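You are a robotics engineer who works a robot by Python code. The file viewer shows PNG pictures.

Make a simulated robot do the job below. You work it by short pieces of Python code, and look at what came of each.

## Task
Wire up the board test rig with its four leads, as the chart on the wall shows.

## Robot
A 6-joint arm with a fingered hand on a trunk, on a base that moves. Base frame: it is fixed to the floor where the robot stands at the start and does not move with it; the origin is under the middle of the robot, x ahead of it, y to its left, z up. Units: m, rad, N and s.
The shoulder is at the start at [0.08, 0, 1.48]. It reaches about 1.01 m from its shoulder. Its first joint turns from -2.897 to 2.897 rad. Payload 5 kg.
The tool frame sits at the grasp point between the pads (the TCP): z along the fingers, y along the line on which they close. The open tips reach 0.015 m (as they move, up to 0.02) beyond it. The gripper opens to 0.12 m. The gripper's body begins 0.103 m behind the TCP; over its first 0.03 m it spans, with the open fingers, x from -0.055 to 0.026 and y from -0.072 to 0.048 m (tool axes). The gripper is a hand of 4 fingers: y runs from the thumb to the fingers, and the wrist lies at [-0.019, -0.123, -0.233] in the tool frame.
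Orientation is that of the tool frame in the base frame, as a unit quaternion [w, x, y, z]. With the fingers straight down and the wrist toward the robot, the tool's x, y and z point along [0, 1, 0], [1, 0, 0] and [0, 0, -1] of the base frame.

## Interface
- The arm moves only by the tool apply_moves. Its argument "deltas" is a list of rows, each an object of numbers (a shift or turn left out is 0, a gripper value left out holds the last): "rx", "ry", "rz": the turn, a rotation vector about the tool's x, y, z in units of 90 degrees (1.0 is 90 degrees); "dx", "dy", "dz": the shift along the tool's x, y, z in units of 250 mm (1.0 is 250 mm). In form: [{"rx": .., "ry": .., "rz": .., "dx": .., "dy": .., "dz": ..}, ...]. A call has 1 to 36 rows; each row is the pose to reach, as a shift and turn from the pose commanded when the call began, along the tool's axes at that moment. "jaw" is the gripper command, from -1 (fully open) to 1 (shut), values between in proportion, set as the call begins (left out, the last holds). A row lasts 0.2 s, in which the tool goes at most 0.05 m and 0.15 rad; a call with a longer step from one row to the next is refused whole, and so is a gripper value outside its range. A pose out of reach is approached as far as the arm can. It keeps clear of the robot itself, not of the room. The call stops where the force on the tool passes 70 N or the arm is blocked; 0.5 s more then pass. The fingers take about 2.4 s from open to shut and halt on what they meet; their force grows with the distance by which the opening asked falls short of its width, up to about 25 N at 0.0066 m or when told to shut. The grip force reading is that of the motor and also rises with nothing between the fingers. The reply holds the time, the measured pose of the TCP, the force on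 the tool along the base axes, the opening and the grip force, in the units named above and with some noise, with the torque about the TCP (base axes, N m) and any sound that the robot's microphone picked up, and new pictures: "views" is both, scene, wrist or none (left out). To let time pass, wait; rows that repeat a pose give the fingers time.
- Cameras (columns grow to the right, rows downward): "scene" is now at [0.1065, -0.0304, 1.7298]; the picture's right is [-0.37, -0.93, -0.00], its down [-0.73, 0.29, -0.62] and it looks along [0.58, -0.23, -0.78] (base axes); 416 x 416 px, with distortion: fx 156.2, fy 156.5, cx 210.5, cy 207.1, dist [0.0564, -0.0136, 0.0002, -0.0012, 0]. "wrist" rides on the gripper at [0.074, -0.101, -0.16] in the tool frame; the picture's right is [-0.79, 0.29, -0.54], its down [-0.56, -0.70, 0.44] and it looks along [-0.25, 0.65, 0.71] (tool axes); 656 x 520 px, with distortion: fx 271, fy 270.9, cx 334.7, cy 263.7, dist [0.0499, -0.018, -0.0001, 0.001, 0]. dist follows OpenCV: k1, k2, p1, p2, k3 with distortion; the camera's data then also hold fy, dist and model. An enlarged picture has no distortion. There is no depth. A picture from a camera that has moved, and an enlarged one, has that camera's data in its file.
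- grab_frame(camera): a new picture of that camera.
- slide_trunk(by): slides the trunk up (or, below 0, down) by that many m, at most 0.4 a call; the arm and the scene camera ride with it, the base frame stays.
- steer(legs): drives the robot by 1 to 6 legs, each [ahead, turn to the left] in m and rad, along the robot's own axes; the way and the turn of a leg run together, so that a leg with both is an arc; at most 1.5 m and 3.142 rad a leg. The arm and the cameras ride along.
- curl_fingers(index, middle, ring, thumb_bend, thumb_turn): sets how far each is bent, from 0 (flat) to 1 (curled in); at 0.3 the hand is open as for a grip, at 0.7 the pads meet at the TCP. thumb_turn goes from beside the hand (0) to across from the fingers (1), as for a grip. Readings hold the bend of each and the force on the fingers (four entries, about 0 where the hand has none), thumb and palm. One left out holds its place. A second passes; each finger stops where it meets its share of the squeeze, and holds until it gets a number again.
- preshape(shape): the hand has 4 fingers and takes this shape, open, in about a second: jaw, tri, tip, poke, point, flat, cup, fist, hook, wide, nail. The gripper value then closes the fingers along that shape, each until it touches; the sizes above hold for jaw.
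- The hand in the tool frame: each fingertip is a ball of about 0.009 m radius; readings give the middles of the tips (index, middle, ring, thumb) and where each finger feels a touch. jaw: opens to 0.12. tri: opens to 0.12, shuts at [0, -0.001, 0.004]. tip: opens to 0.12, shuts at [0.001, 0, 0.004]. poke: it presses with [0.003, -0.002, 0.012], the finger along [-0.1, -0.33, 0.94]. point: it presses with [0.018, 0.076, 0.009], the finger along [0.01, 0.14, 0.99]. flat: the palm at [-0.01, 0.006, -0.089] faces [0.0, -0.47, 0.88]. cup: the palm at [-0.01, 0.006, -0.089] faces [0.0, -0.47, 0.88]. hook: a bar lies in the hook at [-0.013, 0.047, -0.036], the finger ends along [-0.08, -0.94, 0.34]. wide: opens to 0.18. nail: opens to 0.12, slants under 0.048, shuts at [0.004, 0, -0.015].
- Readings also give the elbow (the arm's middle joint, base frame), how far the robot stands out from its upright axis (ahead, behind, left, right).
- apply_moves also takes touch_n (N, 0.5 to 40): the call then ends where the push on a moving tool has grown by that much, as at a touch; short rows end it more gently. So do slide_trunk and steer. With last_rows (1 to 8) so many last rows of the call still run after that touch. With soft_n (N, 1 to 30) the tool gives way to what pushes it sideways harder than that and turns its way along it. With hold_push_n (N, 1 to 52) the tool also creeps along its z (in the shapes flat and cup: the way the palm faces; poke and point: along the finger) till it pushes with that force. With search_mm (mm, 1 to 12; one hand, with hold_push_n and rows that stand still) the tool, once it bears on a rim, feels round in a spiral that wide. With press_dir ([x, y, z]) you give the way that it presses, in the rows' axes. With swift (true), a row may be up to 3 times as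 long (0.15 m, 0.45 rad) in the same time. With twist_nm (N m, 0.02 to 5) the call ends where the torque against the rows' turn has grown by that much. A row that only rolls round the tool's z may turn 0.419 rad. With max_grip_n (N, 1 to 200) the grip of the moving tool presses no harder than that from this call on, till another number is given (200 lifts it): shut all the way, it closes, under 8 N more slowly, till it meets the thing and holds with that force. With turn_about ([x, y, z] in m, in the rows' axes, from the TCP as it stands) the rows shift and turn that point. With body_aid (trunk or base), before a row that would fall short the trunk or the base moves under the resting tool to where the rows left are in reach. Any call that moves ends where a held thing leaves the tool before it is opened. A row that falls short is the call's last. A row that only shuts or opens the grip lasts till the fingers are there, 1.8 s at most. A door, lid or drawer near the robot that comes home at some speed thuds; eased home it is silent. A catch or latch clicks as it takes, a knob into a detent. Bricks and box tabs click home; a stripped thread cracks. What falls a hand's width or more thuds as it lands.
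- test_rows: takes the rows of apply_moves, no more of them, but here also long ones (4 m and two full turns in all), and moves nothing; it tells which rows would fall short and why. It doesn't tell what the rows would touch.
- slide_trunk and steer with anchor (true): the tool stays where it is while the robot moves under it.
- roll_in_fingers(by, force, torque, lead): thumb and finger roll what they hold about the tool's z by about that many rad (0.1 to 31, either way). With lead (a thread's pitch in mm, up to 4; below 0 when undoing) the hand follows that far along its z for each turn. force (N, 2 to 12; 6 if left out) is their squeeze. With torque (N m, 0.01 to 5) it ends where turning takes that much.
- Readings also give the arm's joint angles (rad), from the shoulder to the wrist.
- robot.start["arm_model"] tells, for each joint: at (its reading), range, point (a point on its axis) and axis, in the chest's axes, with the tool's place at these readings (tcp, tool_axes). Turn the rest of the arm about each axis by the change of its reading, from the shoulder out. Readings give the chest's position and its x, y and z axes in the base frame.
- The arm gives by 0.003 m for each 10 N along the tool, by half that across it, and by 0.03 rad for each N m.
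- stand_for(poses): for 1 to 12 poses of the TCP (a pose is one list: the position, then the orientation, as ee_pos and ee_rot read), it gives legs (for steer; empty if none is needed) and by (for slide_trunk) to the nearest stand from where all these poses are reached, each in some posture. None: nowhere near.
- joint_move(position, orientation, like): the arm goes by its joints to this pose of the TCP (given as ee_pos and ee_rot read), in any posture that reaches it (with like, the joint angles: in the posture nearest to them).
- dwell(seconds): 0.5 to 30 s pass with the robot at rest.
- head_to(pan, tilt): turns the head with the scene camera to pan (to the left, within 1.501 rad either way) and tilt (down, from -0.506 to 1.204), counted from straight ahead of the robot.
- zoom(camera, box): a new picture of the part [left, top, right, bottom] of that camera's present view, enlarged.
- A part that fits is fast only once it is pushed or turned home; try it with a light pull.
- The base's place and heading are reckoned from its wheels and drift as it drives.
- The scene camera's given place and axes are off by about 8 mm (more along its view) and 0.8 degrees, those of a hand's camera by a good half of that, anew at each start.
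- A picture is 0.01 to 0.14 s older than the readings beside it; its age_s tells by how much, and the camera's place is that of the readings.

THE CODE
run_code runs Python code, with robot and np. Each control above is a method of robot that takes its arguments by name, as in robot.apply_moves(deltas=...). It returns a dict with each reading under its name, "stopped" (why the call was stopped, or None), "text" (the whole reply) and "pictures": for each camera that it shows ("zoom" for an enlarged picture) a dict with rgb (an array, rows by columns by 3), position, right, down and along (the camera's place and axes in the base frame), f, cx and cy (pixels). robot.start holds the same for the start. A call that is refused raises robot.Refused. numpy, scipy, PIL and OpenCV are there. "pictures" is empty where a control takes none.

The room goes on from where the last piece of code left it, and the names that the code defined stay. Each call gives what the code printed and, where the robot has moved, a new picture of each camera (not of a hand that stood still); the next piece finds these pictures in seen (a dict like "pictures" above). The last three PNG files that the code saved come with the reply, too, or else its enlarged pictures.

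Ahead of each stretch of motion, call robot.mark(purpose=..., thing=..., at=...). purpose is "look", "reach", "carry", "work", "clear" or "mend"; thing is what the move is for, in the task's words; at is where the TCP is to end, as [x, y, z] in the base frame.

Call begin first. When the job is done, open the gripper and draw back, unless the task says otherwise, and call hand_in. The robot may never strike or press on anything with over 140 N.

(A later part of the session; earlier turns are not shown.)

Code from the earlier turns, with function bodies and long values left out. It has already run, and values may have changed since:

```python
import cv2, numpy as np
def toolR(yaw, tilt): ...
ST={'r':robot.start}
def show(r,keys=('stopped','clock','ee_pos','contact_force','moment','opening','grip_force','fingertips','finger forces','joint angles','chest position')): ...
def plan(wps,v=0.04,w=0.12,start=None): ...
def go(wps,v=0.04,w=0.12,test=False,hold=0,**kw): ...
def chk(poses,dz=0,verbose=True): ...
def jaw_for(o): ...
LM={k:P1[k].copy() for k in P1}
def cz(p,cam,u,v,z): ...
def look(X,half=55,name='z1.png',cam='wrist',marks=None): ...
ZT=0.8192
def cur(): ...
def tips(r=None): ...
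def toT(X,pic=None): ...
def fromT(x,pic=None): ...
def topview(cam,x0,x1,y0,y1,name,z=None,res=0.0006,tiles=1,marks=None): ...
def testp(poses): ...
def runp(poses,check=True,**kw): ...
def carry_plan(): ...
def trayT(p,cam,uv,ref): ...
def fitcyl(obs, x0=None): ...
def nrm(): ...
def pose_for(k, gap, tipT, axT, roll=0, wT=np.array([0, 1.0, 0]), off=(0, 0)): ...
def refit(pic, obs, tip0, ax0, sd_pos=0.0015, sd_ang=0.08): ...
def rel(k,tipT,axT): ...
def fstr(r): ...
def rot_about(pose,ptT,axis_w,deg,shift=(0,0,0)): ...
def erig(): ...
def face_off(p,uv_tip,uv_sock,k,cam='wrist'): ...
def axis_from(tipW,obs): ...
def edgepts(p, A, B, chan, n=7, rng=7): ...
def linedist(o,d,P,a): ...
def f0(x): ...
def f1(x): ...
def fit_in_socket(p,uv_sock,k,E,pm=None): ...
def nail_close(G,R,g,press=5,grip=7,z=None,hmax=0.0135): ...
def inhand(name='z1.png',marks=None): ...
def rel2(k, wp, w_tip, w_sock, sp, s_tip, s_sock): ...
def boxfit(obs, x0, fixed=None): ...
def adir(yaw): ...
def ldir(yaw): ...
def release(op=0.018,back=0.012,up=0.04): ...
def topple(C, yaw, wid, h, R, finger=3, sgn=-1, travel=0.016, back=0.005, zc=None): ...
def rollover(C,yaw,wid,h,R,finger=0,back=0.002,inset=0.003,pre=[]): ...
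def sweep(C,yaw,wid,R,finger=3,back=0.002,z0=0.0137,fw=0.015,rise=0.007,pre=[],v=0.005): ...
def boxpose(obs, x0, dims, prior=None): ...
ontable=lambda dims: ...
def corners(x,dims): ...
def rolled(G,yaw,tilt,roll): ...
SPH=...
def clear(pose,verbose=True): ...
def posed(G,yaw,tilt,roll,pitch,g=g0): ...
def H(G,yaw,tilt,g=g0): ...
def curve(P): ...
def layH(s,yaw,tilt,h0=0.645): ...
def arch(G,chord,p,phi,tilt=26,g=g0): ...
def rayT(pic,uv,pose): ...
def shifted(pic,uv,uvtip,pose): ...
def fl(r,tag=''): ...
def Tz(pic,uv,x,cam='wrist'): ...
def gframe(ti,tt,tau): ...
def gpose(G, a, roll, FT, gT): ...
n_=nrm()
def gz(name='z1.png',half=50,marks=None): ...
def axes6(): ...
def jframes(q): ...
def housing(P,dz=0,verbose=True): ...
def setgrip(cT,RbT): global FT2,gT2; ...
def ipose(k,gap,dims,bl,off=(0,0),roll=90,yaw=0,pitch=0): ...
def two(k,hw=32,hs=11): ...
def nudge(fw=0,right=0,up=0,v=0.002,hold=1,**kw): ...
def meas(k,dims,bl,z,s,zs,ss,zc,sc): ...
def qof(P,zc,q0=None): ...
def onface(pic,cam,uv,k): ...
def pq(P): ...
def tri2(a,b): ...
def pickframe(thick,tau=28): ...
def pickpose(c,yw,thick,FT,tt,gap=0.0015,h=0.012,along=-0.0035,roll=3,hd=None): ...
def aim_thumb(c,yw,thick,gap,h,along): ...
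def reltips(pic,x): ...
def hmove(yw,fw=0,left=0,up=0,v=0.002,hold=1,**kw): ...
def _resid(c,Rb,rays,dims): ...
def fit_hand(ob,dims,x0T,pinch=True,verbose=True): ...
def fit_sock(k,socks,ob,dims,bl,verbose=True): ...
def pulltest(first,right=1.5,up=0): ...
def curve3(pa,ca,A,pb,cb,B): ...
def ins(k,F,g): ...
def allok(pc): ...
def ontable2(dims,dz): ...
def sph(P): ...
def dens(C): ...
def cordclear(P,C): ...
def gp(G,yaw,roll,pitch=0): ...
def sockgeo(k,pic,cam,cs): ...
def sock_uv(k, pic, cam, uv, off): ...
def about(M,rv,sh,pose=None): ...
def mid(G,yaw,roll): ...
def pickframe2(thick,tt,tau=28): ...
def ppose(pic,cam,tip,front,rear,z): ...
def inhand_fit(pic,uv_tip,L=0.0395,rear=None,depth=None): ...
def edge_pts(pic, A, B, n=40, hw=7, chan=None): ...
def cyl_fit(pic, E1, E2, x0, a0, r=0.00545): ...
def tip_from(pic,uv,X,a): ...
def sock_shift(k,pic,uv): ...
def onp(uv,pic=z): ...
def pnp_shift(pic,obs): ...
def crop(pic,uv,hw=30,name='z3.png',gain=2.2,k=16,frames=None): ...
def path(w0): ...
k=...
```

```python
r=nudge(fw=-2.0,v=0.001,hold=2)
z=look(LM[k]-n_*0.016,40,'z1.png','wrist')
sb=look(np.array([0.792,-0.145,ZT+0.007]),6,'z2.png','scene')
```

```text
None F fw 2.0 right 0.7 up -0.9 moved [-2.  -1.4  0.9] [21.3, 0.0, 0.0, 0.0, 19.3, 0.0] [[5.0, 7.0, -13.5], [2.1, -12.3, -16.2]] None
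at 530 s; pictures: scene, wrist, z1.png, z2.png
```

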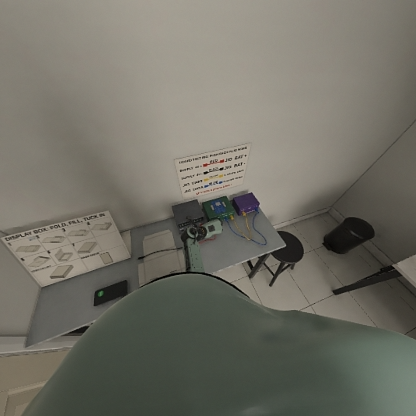

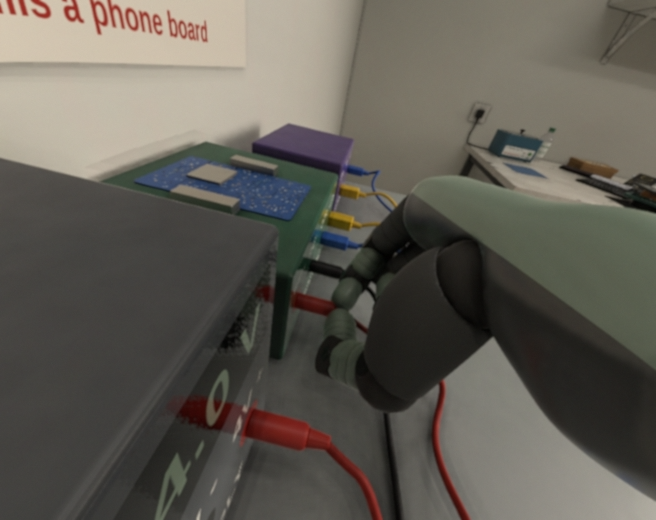

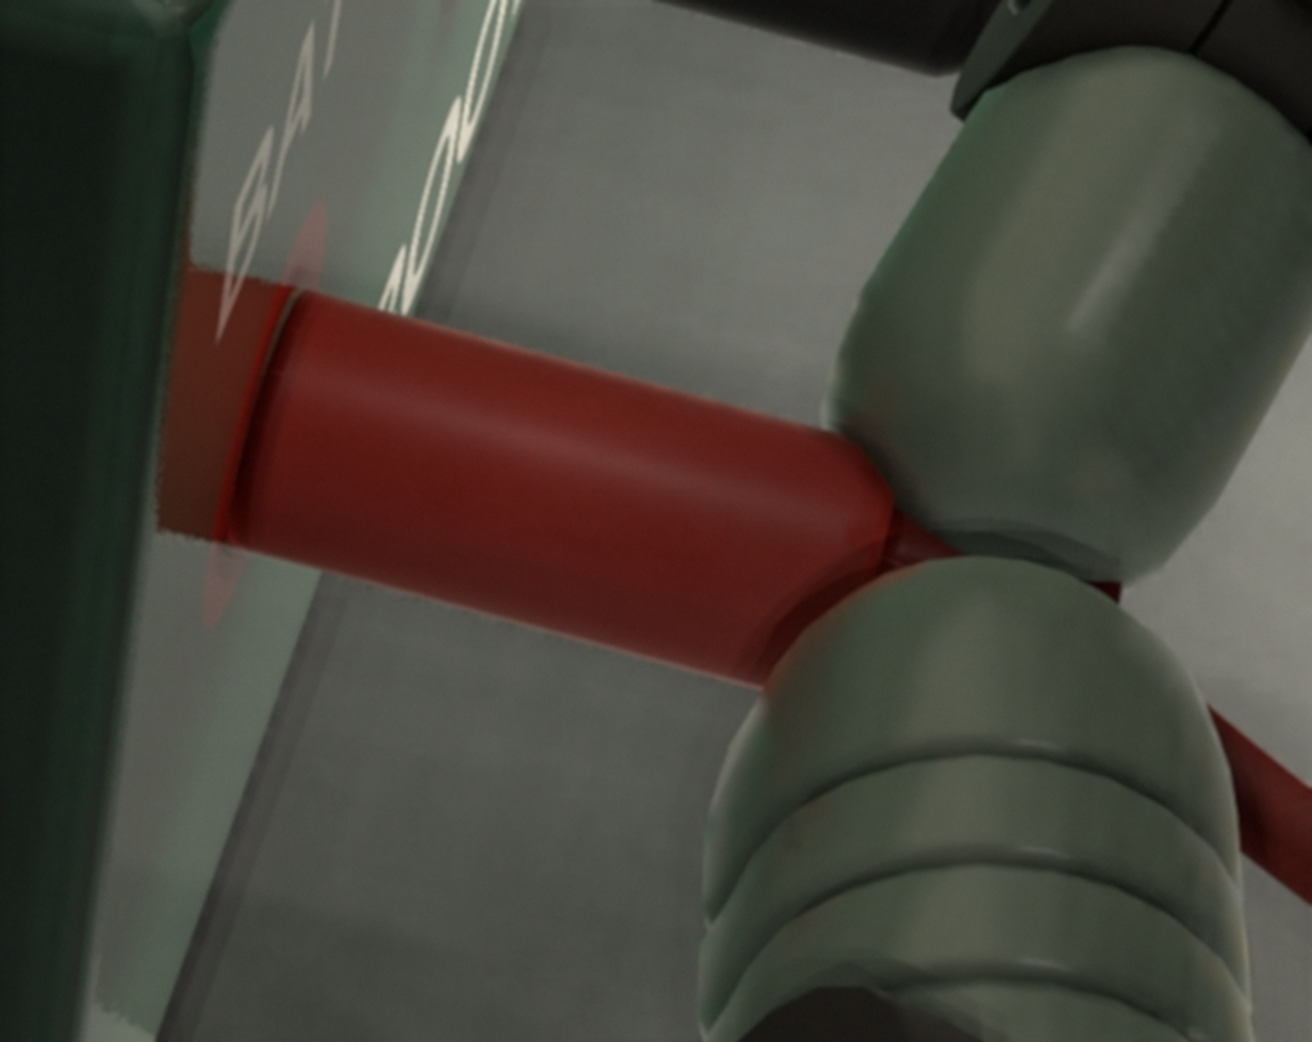

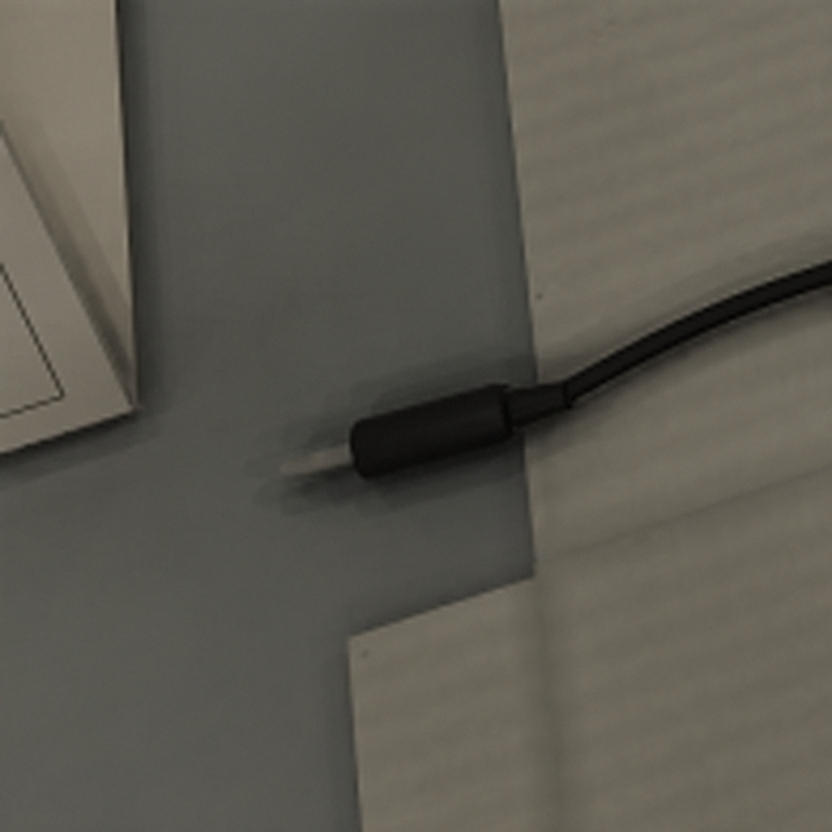

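```python
zb0=ZT+0.0062
T,F,B,a,yw=ppose(sb,'scene',(282,468),(357,449),(508,406),zb0)
Gk=F-a*(0.0265+0.0042)+np.array([-0.0008,-0.002,0]);print(Gk)
p,R=cur()
Hb=H([Gk[0],Gk[1],ZT+0.055],yw,27)
def path(w0): return w0+[H([0.765,-0.54,ZT+0.118],12,27),H([0.765,-0.33,ZT+0.118],60,27),Hb]
w0=[(p-nrm()*0.012*0.4+[0,0,0.016],R),(p-nrm()*0.012+[0,0,0.04],R)]
pc=plan(path(w0),0.04,0.12);chk(pc);ok=allok(pc)
print([round(clear(P,False)[1]*1e3) for P in pc]);sph(Hb)
if ok and abs(yw-87)<8:
    robot.mark(purpose='clear',thing='red lead plug in JIG BAT+',at=w0[1][0].tolist())
    w0=release()
    print(ST['r']['finger forces'],ST['r']['contact_force'],ST['r']['opening'])
    pc=plan(path(w0),0.04,0.12)
    robot.mark(purpose='reach',thing='free plug of the black lead',at=Hb[0].tolist())
    r=runp(pc+[pc[-1]]);show(r)
    tv=topview('scene',0.55,0.90,-0.92,-0.08,'top.png',res=0.0007,tiles=2)
    zk=look(Gk+a*0.012,45,'z1.png','wrist')
```

```text
tip [ 0.7923 -0.1217  0.8254] front [ 0.7905 -0.1343  0.8254] rear [ 0.7877 -0.1601  0.8254] yaw 83.2 len 0.0128 0.0259
[ 0.786  -0.1668  0.8254]
n 18 worst 0.0 min [-0.29 -0.19  1.5  -0.92 -1.22  0.48] max [ 0.22  0.07  2.05  0.15 -0.91  1.86] end [-0.29 -0.04  1.72  0.15 -0.91  0.48]
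every row is in reach
[28, 41, 51, 57, 55, 49, 48, 46, 43, 40, 38, 38, 57, 69, 78, 102, 126, 137]
  iTip [ 0.799 -0.167] bottom h 46
  iDIP [ 0.817 -0.172] bottom h 49
  iPIP [ 0.833 -0.181] bottom h 66
  iMCP [ 0.82  -0.196] bottom h 106
  tTip [ 0.774 -0.167] bottom h 46
   tIP [ 0.749 -0.169] bottom h 46
  tMCP [ 0.73 -0.18] bottom h 71
  mPIP [ 0.814 -0.197] bottom h 57
  rPIP [ 0.806 -0.219] bottom h 51
  mDIP [ 0.787 -0.194] bottom h 61
  rDIP [ 0.782 -0.218] bottom h 59
  rMCP [ 0.813 -0.248] bottom h 84
 tBase [ 0.733 -0.203] bottom h 106
   cam [ 0.687 -0.158] bottom h 191
  cuff [ 0.708 -0.243] bottom h 138
 wrist [ 0.651 -0.271] bottom h 183
[0.0, 0.0, 0.1, 0.1, 0.1, 0.1] [0.2, 0.1, -0.1] 0.0198
stopped : None
clock : 535.7
ee_pos : [0.7885, -0.1627, 0.8574]
contact_force : [-1.3, 0.2, 0.1]
moment : [0.03, 0.02, 0.0]
opening : 0.0198
grip_force : 0.1
fingertips : [[0.0043, 0.0194, -0.0149], [-0.0107, -0.0042, -0.0559], [-0.0328, -0.0076, -0.0642], [0.0033, -0.0195, -0.0158]]
finger forces : [0.0, 0.0, 0.0, 0.0, 0.0, 0.1]
joint angles : [-0.283, -0.044, 0.0, 1.716, 0.15, -0.904, 0.485]
chest position : [0.2198, -0.3578, 1.4693]
at 536 s; pictures: scene, wrist, top.png, z1.png
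```

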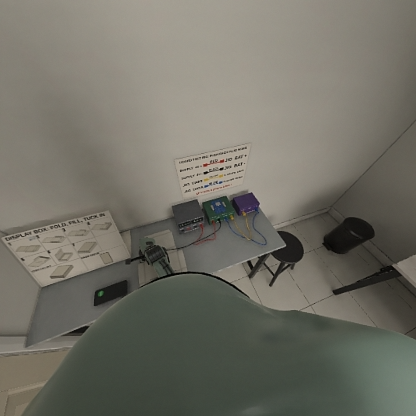

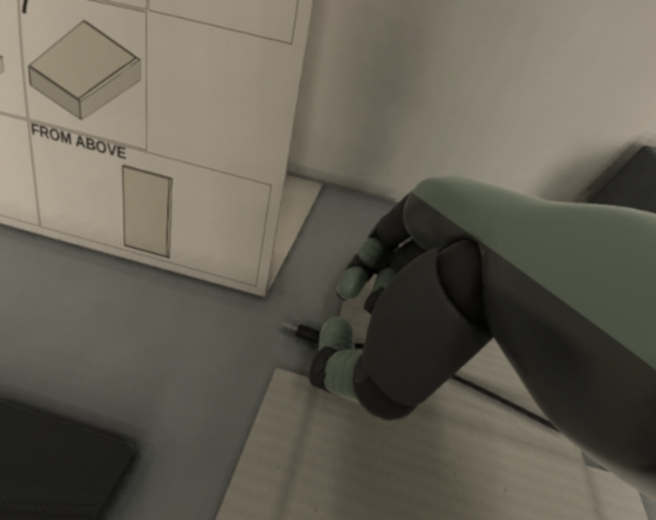

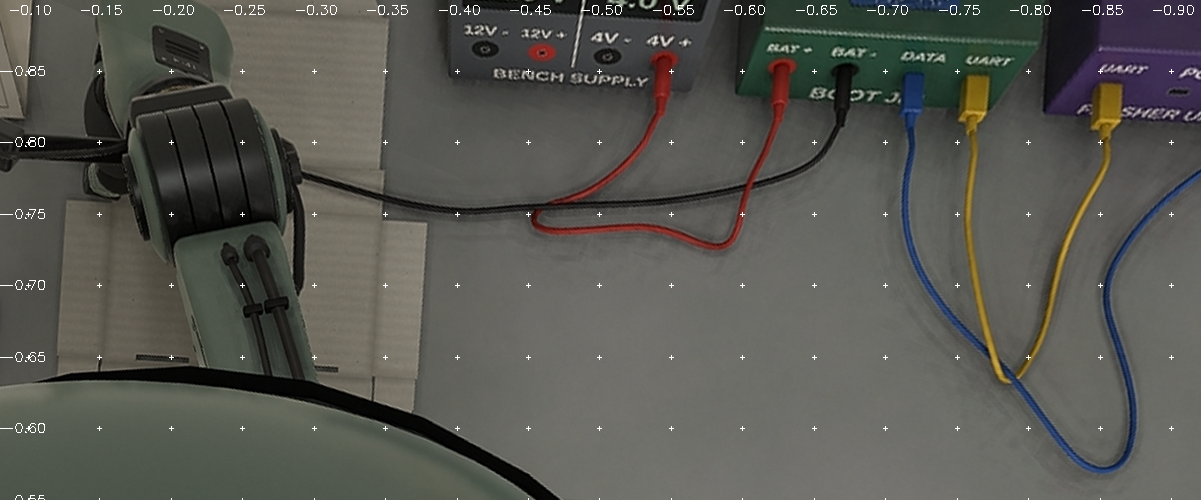

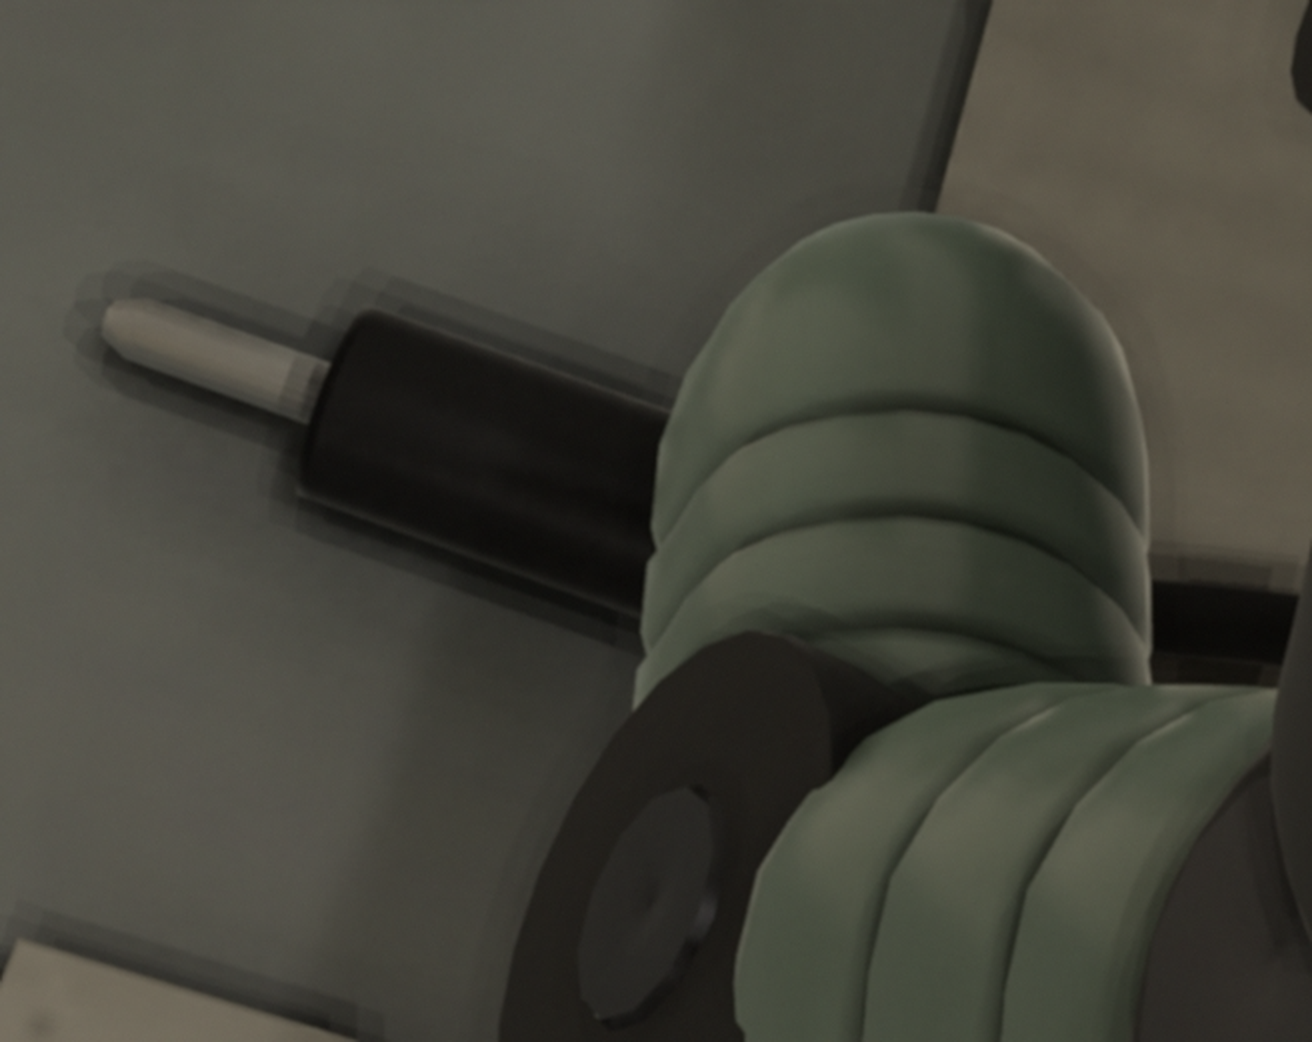

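```python
T,F,B,a,yw=ppose(zk,'wrist',(102,320),(333,400),(655,511),zb0)
Gk=F-a*(0.0265+0.0042);print(Gk)
if abs(yw-83)<5 and np.linalg.norm(Gk[:2]-[0.786,-0.1668])<0.005:
    P=H([Gk[0]-0.001,Gk[1],ZT+0.0235],yw,27)
    robot.mark(purpose='reach',thing='free plug of the black lead',at=H([Gk[0],Gk[1],ZT+0.0105],yw,27)[0].tolist())
    r=go([P],v=0.012,jaw=jaw_for(0.0145),hold=1);show(r,('stopped','opening','fingertips','contact_force','finger forces'))
    zk=inhand();print(tips()[[0,3]])
```

```text
tip [ 0.7919 -0.1222  0.8254] front [ 0.7903 -0.1359  0.8254] rear [ 0.7882 -0.1547  0.8254] yaw 83.4 len 0.0138 0.019
[ 0.7868 -0.1664  0.8254]
stopped : None
opening : 0.0139
fingertips : [[0.0047, 0.0172, -0.0141], [-0.0122, -0.0033, -0.0557], [-0.0335, -0.0081, -0.0658], [0.0032, -0.017, -0.0168]]
contact_force : [0.2, -0.3, 0.5]
finger forces : [0.1, 0.0, 0.0, 0.1, 0.0, 0.0]
[[ 0.8033 -0.1656  0.8423]
 [ 0.769  -0.1644  0.844 ]]
at 537 s; pictures: scene, wrist, z1.png
```

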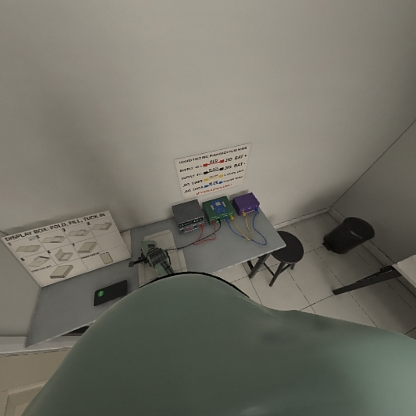

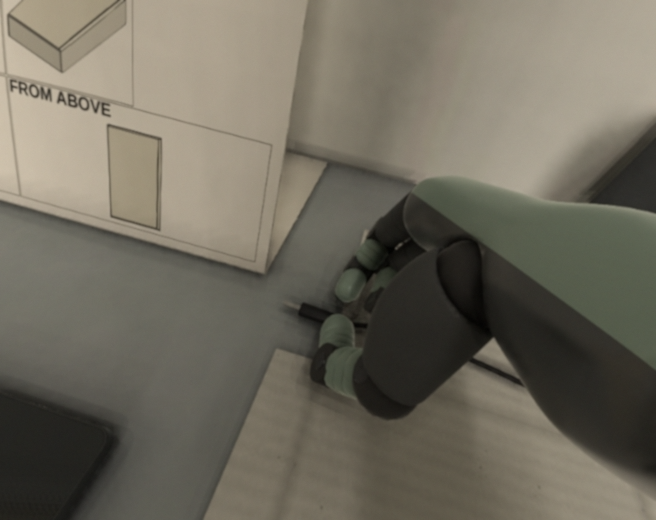

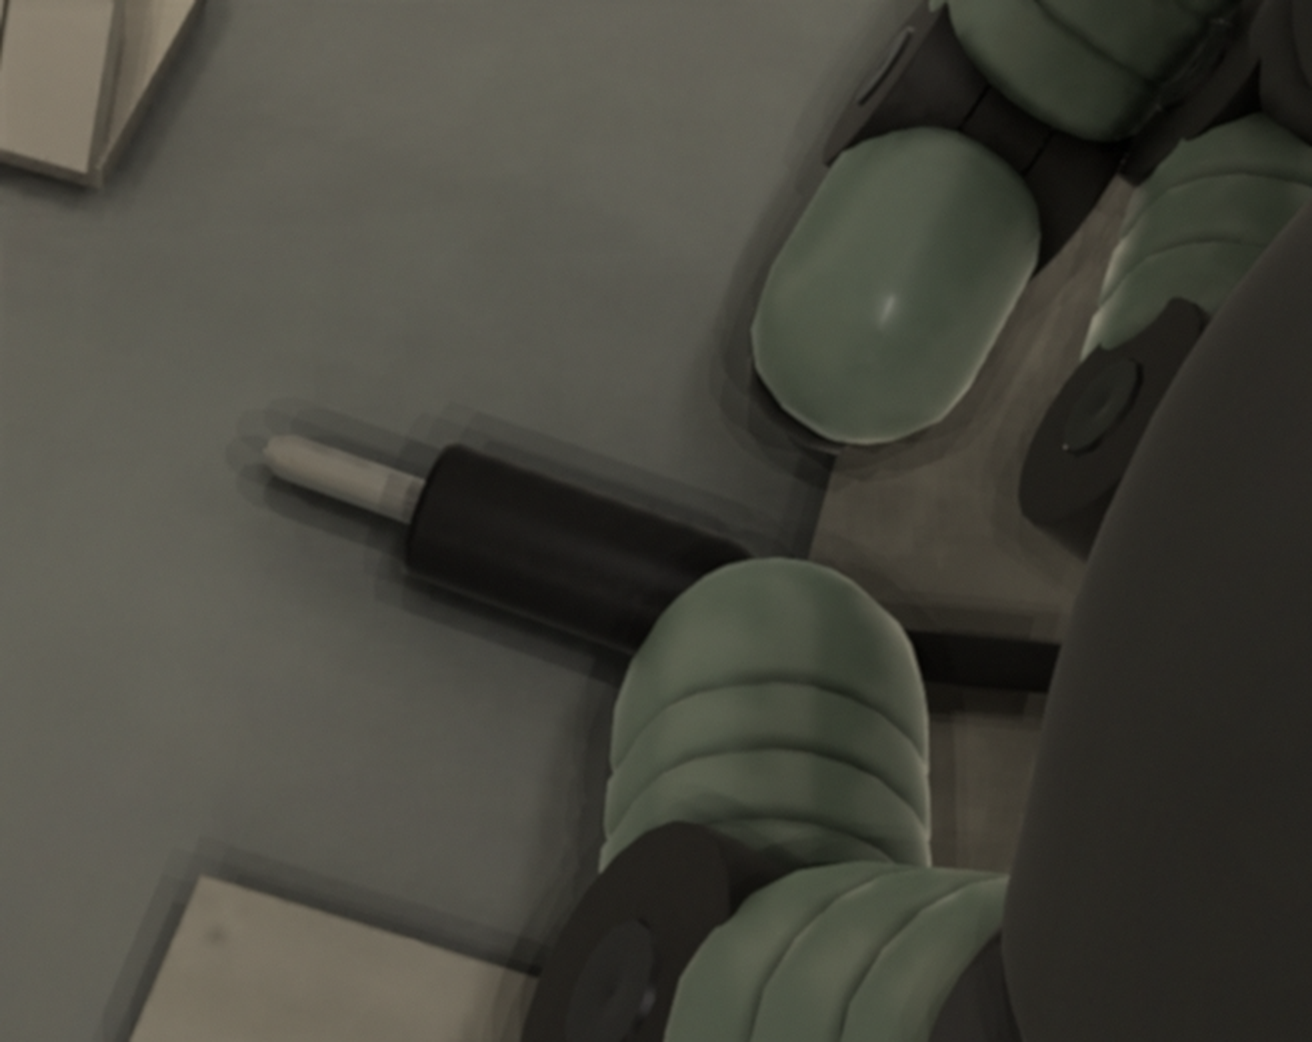

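```python
T,F,B,a,yw=ppose(zk,'wrist',(263,452),(429,509),(690,597),zb0)
gm=np.array(ST['r']['fingertips'])[[0,3]].mean(0);Gk=F-a*0.0305;print(gm,fromT(gm),Gk)
e1=cz(zk,'wrist',835,457,ZT+0.0015);e2=cz(zk,'wrist',808,557,ZT+0.0015);print('edge',e1,e2)
if np.linalg.norm(Gk[:2]-[0.7868,-0.1664])<0.003:
    r=nail_close(Gk,toolR(83.0,27),gm,press=4,grip=7,z=ZT+0.0015,hmax=0.0145)
    zk=inhand();print(tips()[[0,3]])
```

```text
tip [ 0.7898 -0.1212  0.8254] front [ 0.7882 -0.135   0.8254] rear [ 0.7859 -0.1563  0.8254] yaw 83.7 len 0.0139 0.0214
[ 0.004   0.0001 -0.0154] [ 0.7862 -0.165   0.8431] [ 0.7849 -0.1653  0.8254]
edge [ 0.8046 -0.1653  0.8207] [ 0.7946 -0.1648  0.8207]
STOPPED stopped in row 7: the force on the tool changed by as much as was asked; the commanded pose now lies on the row's line, as far along as the tool got
touch [0.1, 1.0, 0.3] [-0.03, 0.05, 0.03] [0.1, 0.0, 0.1, 0.0, 0.6, 0.0] [0.8305 0.8322] ['touch: [-, -, -, [-0.0016, -0.0156, -0.0066]]']
press [-0.6, 0.2, 4.2] [0.0, 0.0, 0.0, 0.0, 4.1, 0.0] [0.8306 0.8323]
opening : 0.003
grip_force : 6.9
finger forces : [6.3, 0.0, 0.0, 0.0, 9.4, 0.0]
fingertips : [[0.0059, 0.009, -0.0133], [-0.0131, -0.0034, -0.0674], [-0.0326, -0.0064, -0.076], [0.0037, -0.0134, -0.0164]]
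contact_force : [-2.2, 0.5, 4.5]
[0.8303 0.832 ] ['mean force: [-0.44, -0.17, 3.54]', 'touch: [[0.0058, 0.0033, -0.0068], -, -, [0.0039, -0.0095, -0.008]]']
[[ 0.7956 -0.1648  0.8303]
 [ 0.773  -0.1655  0.832 ]]
at 541 s; pictures: scene, wrist, z1.png
```

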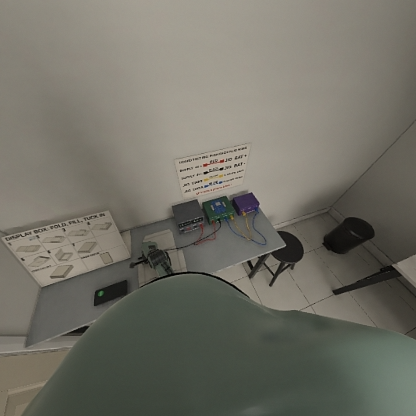

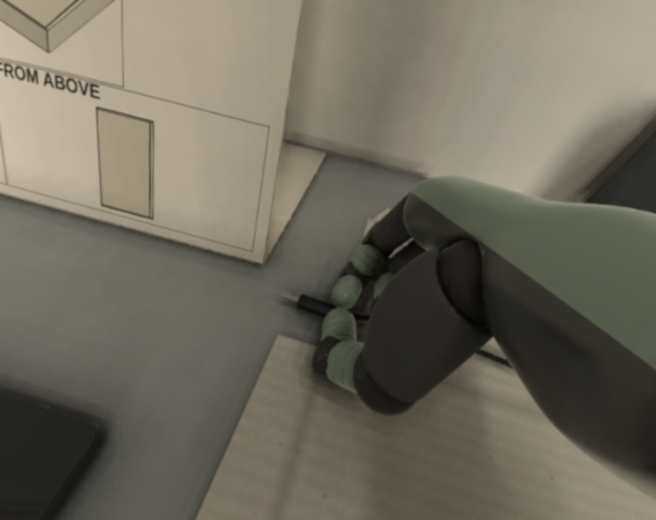

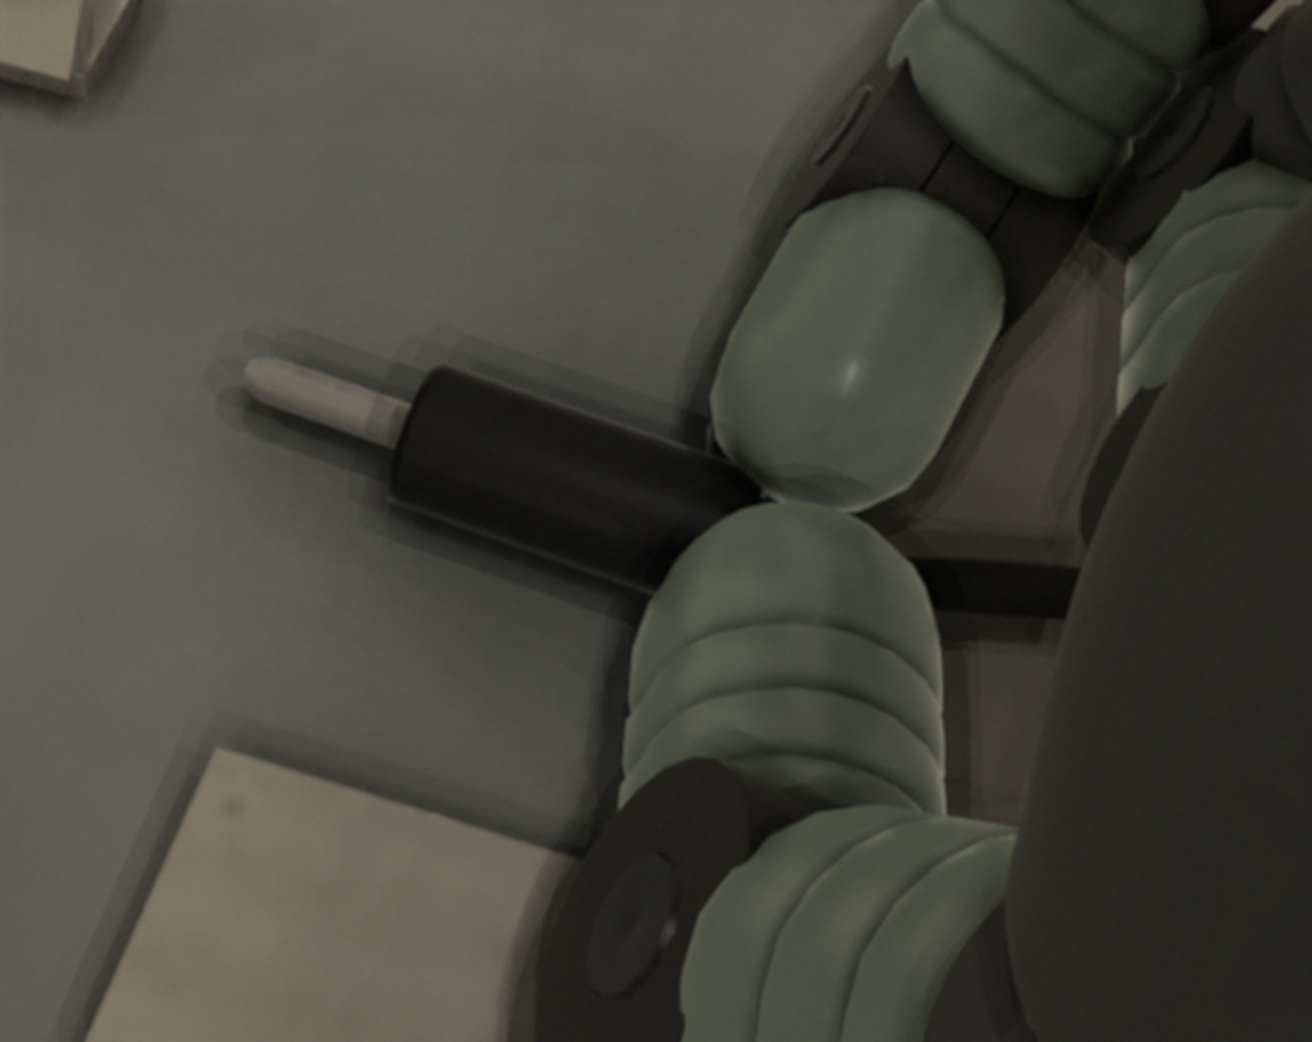

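```python
T,F,B,a,yw2=ppose(zk,'wrist',(244,373),(413,433),(690,523),zb0)
tipT=toT(T,zk);frT=toT(F,zk);axT=toT(F,zk)-toT(B,zk);axT/=np.linalg.norm(axT);rearT=frT-axT*0.0265
print(tipT,frT,axT,rearT)
p,R=cur()
robot.mark(purpose='carry',thing='black lead plug to SUPPLY 4V-',at=pose_for('4-',0.016,tipT,axT,-20)[0].tolist())
r=go([(p+[0,-0.002,0.03],R)],v=0.007);show(r,('stopped','opening','fingertips','contact_force','finger forces'))
zk=inhand(marks=[tipT,frT])
```

```text
tip [ 0.7896 -0.1216  0.8254] front [ 0.7877 -0.1351  0.8254] rear [ 0.7854 -0.1566  0.8254] yaw 83.1 len 0.0136 0.0216
[ 0.0412 -0.0022  0.0103] [ 0.0291 -0.0025  0.0041] [ 0.8901 -0.0136  0.4556] [ 0.0055 -0.0021 -0.008 ]
stopped : None
opening : 0.0013
fingertips : [[0.005, 0.0084, -0.0141], [-0.0115, -0.004, -0.0643], [-0.0332, -0.0064, -0.0738], [0.0033, -0.013, -0.0162]]
contact_force : [0.1, 0.2, -0.4]
finger forces : [2.5, 0.0, 0.0, 0.0, 2.3, 0.0]
at 543 s; pictures: scene, wrist, z1.png
```

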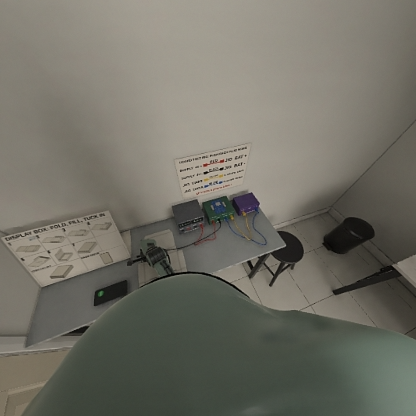

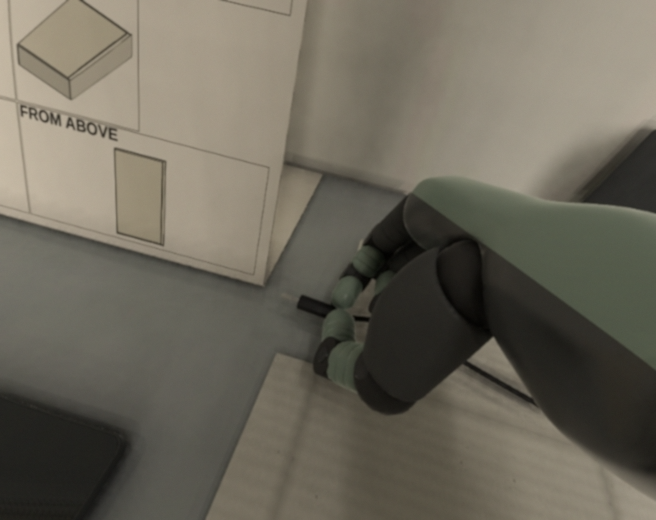

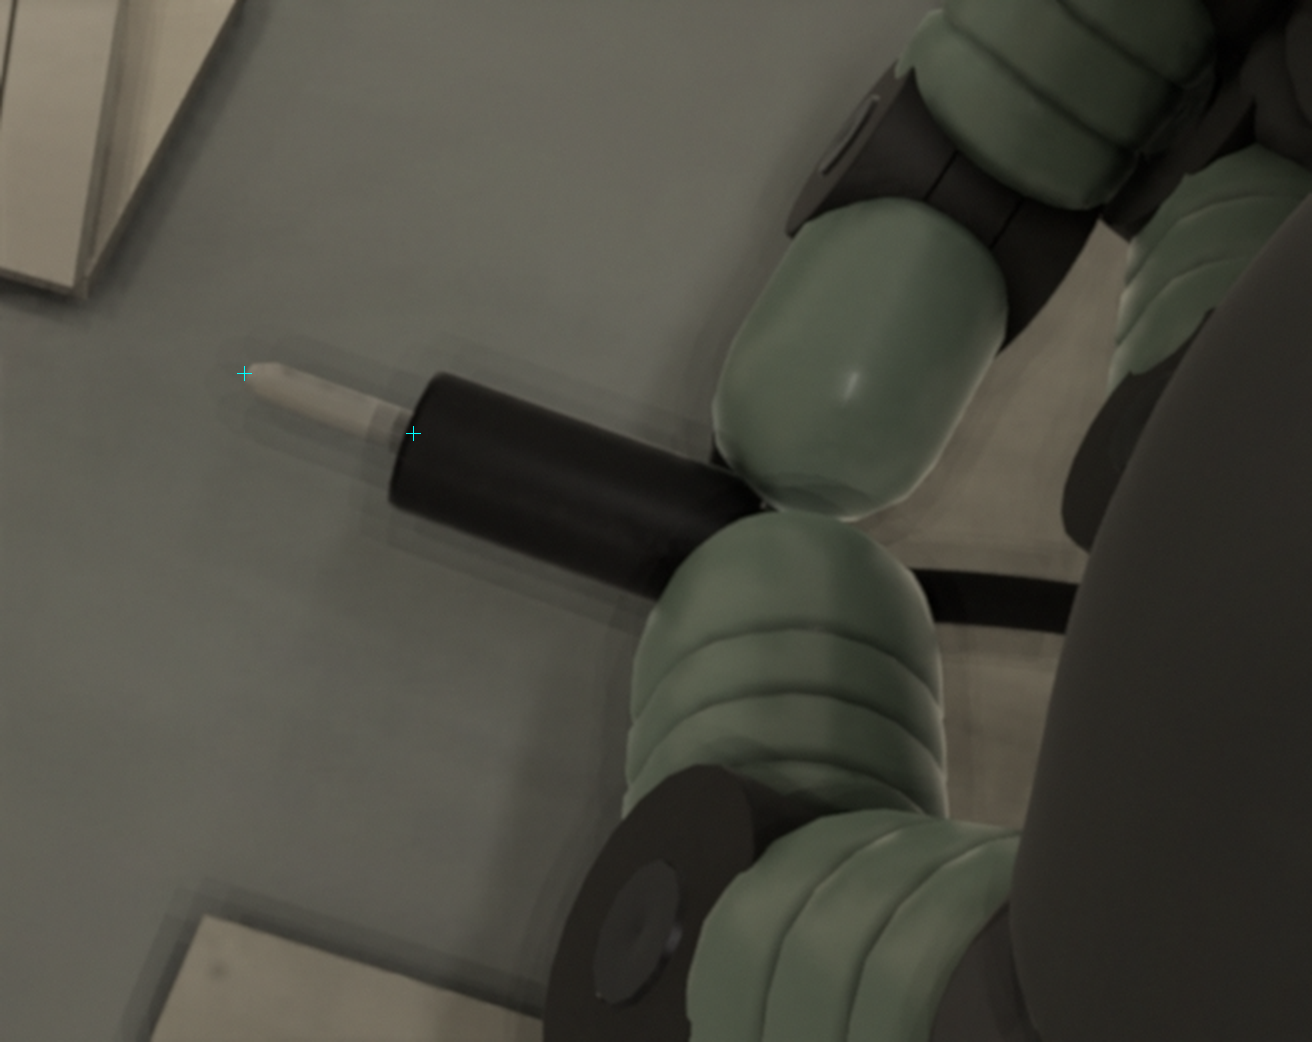

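```python
k='4-'
for roll in (-10,-14,-17,-20,-23,-26):
    P=pose_for(k,-0.0135,tipT,axT,roll);print(roll,P[0].round(4),end=' ');clear(P)
    for nb in ('4+',):
        seg=[LM[nb]-n_*s for s in np.linspace(0,0.04,9)]
        dd={k_:min(np.linalg.norm(P[0]+P[1]@np.array(c)-s_) for s_ in seg)-rr-0.0055 for k_,(c,rr) in SPH.items()}
        for k_ in sorted(dd,key=dd.get)[:2]: print(nb,k_,round(dd[k_]*1e3,1),end=' ')
    print('cam',(P[0]+P[1]@np.array(SPH['cam'][0])).round(3))
print(LM['4+']-LM['4-'],LM['B-']-LM['B+'])
Pt=pose_for(k,0.016,tipT,axT,-19)
wp=[H([0.765,-0.205,ZT+0.065],55,27),H([0.738,-0.29,ZT+0.08],22,27),H([0.735,-0.40,ZT+0.08],3,27),(Pt[0]-n_*0.022+[0,0.02,0.03],Pt[1]),(Pt[0]-n_*0.007+[0,0.002,0.005],Pt[1]),Pt]
pc=plan(wp,0.03,0.10);chk(pc);allok(pc)
print([round(clear(P,False)[1]*1e3) for P in pc])
```

```text
-10 [ 0.8084 -0.5009  0.8478] table tIP 28  box iTip 21 4+ iDIP 0.8 4+ iTip 12.5 cam [ 0.811 -0.371  1.004]
-14 [ 0.8083 -0.5016  0.8481] table tIP 26  box iTip 21 4+ iDIP 3.2 4+ iTip 13.3 cam [ 0.812 -0.361  0.995]
-17 [ 0.8083 -0.502   0.8483] table tIP 24  box iTip 21 4+ iDIP 4.9 4+ iTip 13.9 cam [ 0.812 -0.354  0.987]
-20 [ 0.8083 -0.5025  0.8485] table tIP 22  box iTip 21 4+ iDIP 6.7 4+ iTip 14.5 cam [ 0.813 -0.347  0.979]
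-23 [ 0.8082 -0.5029  0.8488] table tIP 20  box iTip 21 4+ iDIP 8.4 4+ iTip 15.1 cam [ 0.813 -0.341  0.971]
-26 [ 0.8082 -0.5033  0.8491] table tIP 18  box iTip 21 4+ iDIP 10.1 4+ iTip 15.8 cam [ 0.813 -0.335  0.963]
[-0.0022 -0.0376  0.001 ] [-0.0029 -0.0421 -0.    ]
n 21 worst 0.0 min [-0.51 -0.17  1.49 -1.08 -1.45  0.56] max [-0.17 -0.    1.91  0.1  -0.87  2.06] end [-0.17 -0.    1.49 -1.08 -1.34  2.06]
every row is in reach
[134, 130, 128, 126, 127, 129, 132, 125, 116, 108, 101, 95, 93, 93, 94, 92, 87, 80, 70, 59, 51]
at 543 s; pictures: scene, wrist
```

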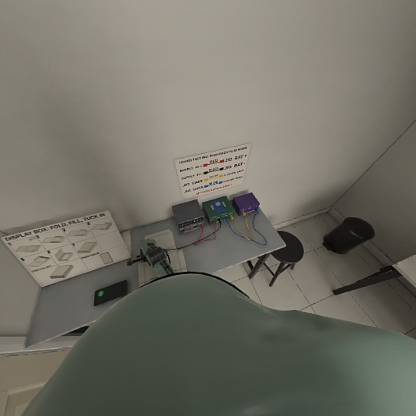

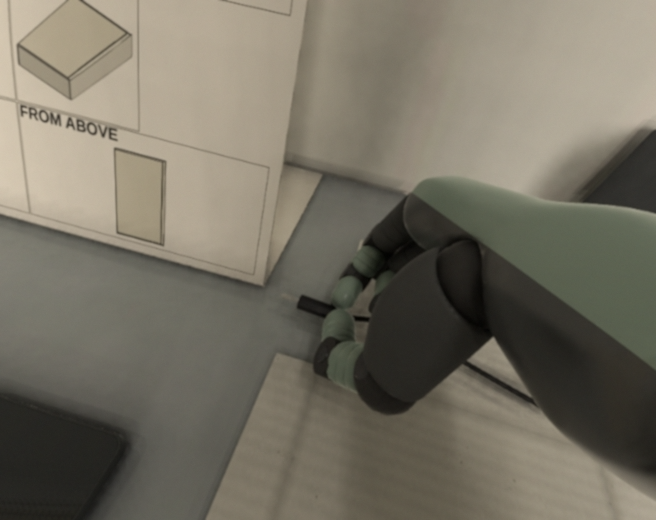

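```python
print([j['range'] for j in robot.start['arm_model']['joints']] if 'joints' in robot.start['arm_model'] else robot.start['arm_model'])
Pt=pose_for(k,0.016,tipT,axT,-21)
wp=[H([0.765,-0.205,ZT+0.065],55,27),H([0.738,-0.29,ZT+0.08],22,27),H([0.735,-0.40,ZT+0.08],3,27),(Pt[0]-n_*0.022+[0,0.02,0.03],Pt[1]),(Pt[0]-n_*0.007+[0,0.002,0.005],Pt[1]),Pt]
pc=plan(wp+[pose_for(k,-0.02,tipT,axT,-21)],0.03,0.10);chk(pc);ok=allok(pc)
if ok:
    pc=plan(wp[:3],0.03,0.10)
    r=runp(pc);show(r,('stopped','opening','fingertips','contact_force','finger forces'))
    tv=topview('scene',0.55,0.90,-0.72,-0.08,'top.png',res=0.0006,tiles=2)
    zk=inhand(marks=[tipT,frT])
```

```text
{'at': [1.77133, 0.70145, 0.0, 1.24826, 0.7018, -1.98985, -1.48894], 'range': [[-2.86234, 2.86234], [-1.15192, 2.16421], [0.0, 0.0], [0.03491, 2.56563], [-2.86234, 2.86234], [-2.00713, 2.00713], [-3.00197, 3.00197]], 'point': [[0.08, 0.0003, 0.1051], [0.08, 0.0003, 0.0001], [0.0643, -0.0769, -0.0932], [0.0217, -0.2862, -0.2859], [-0.0012, -0.3992, -0.2816], [-0.044, -0.6096, -0.1961], [-0.0019, -0.6096, -0.252]], 'axis': [[0.0, -0.0002, -1.0], [-0.9799, 0.1992, -0.0001], [0.0, 0.0, 0.0], [-0.9799, 0.1992, -0.0001], [-0.1851, -0.9104, 0.3701], [-0.796, -0.0819, -0.5998], [0.6018, -0.0002, -0.7987]], 'slides': [False, False, False, False, False, False, False], 'tcp': [0.0789, -0.5902, -0.4291], 'tool_axes': [[-0.0001, 1.0, -0.0002], [1.0, 0.0001, 0.0], [0.0, -0.0002, -1.0]]}
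n 23 worst 0.0 min [-0.51 -0.17  1.36 -1.12 -1.45  0.56] max [-0.16  0.09  1.91  0.1  -0.87  2.08] end [-0.16  0.09  1.36 -1.12 -1.33  2.08]
every row is in reach
stopped : None
opening : 0.0018
fingertips : [[0.005, 0.0084, -0.0141], [-0.0107, -0.0044, -0.065], [-0.033, -0.0072, -0.0727], [0.0031, -0.0127, -0.0172]]
contact_force : [-0.2, -1.0, -0.3]
finger forces : [3.0, 0.0, 0.1, 0.0, 2.8, 0.0]
at 547 s; pictures: scene, wrist, top.png, z1.png
```

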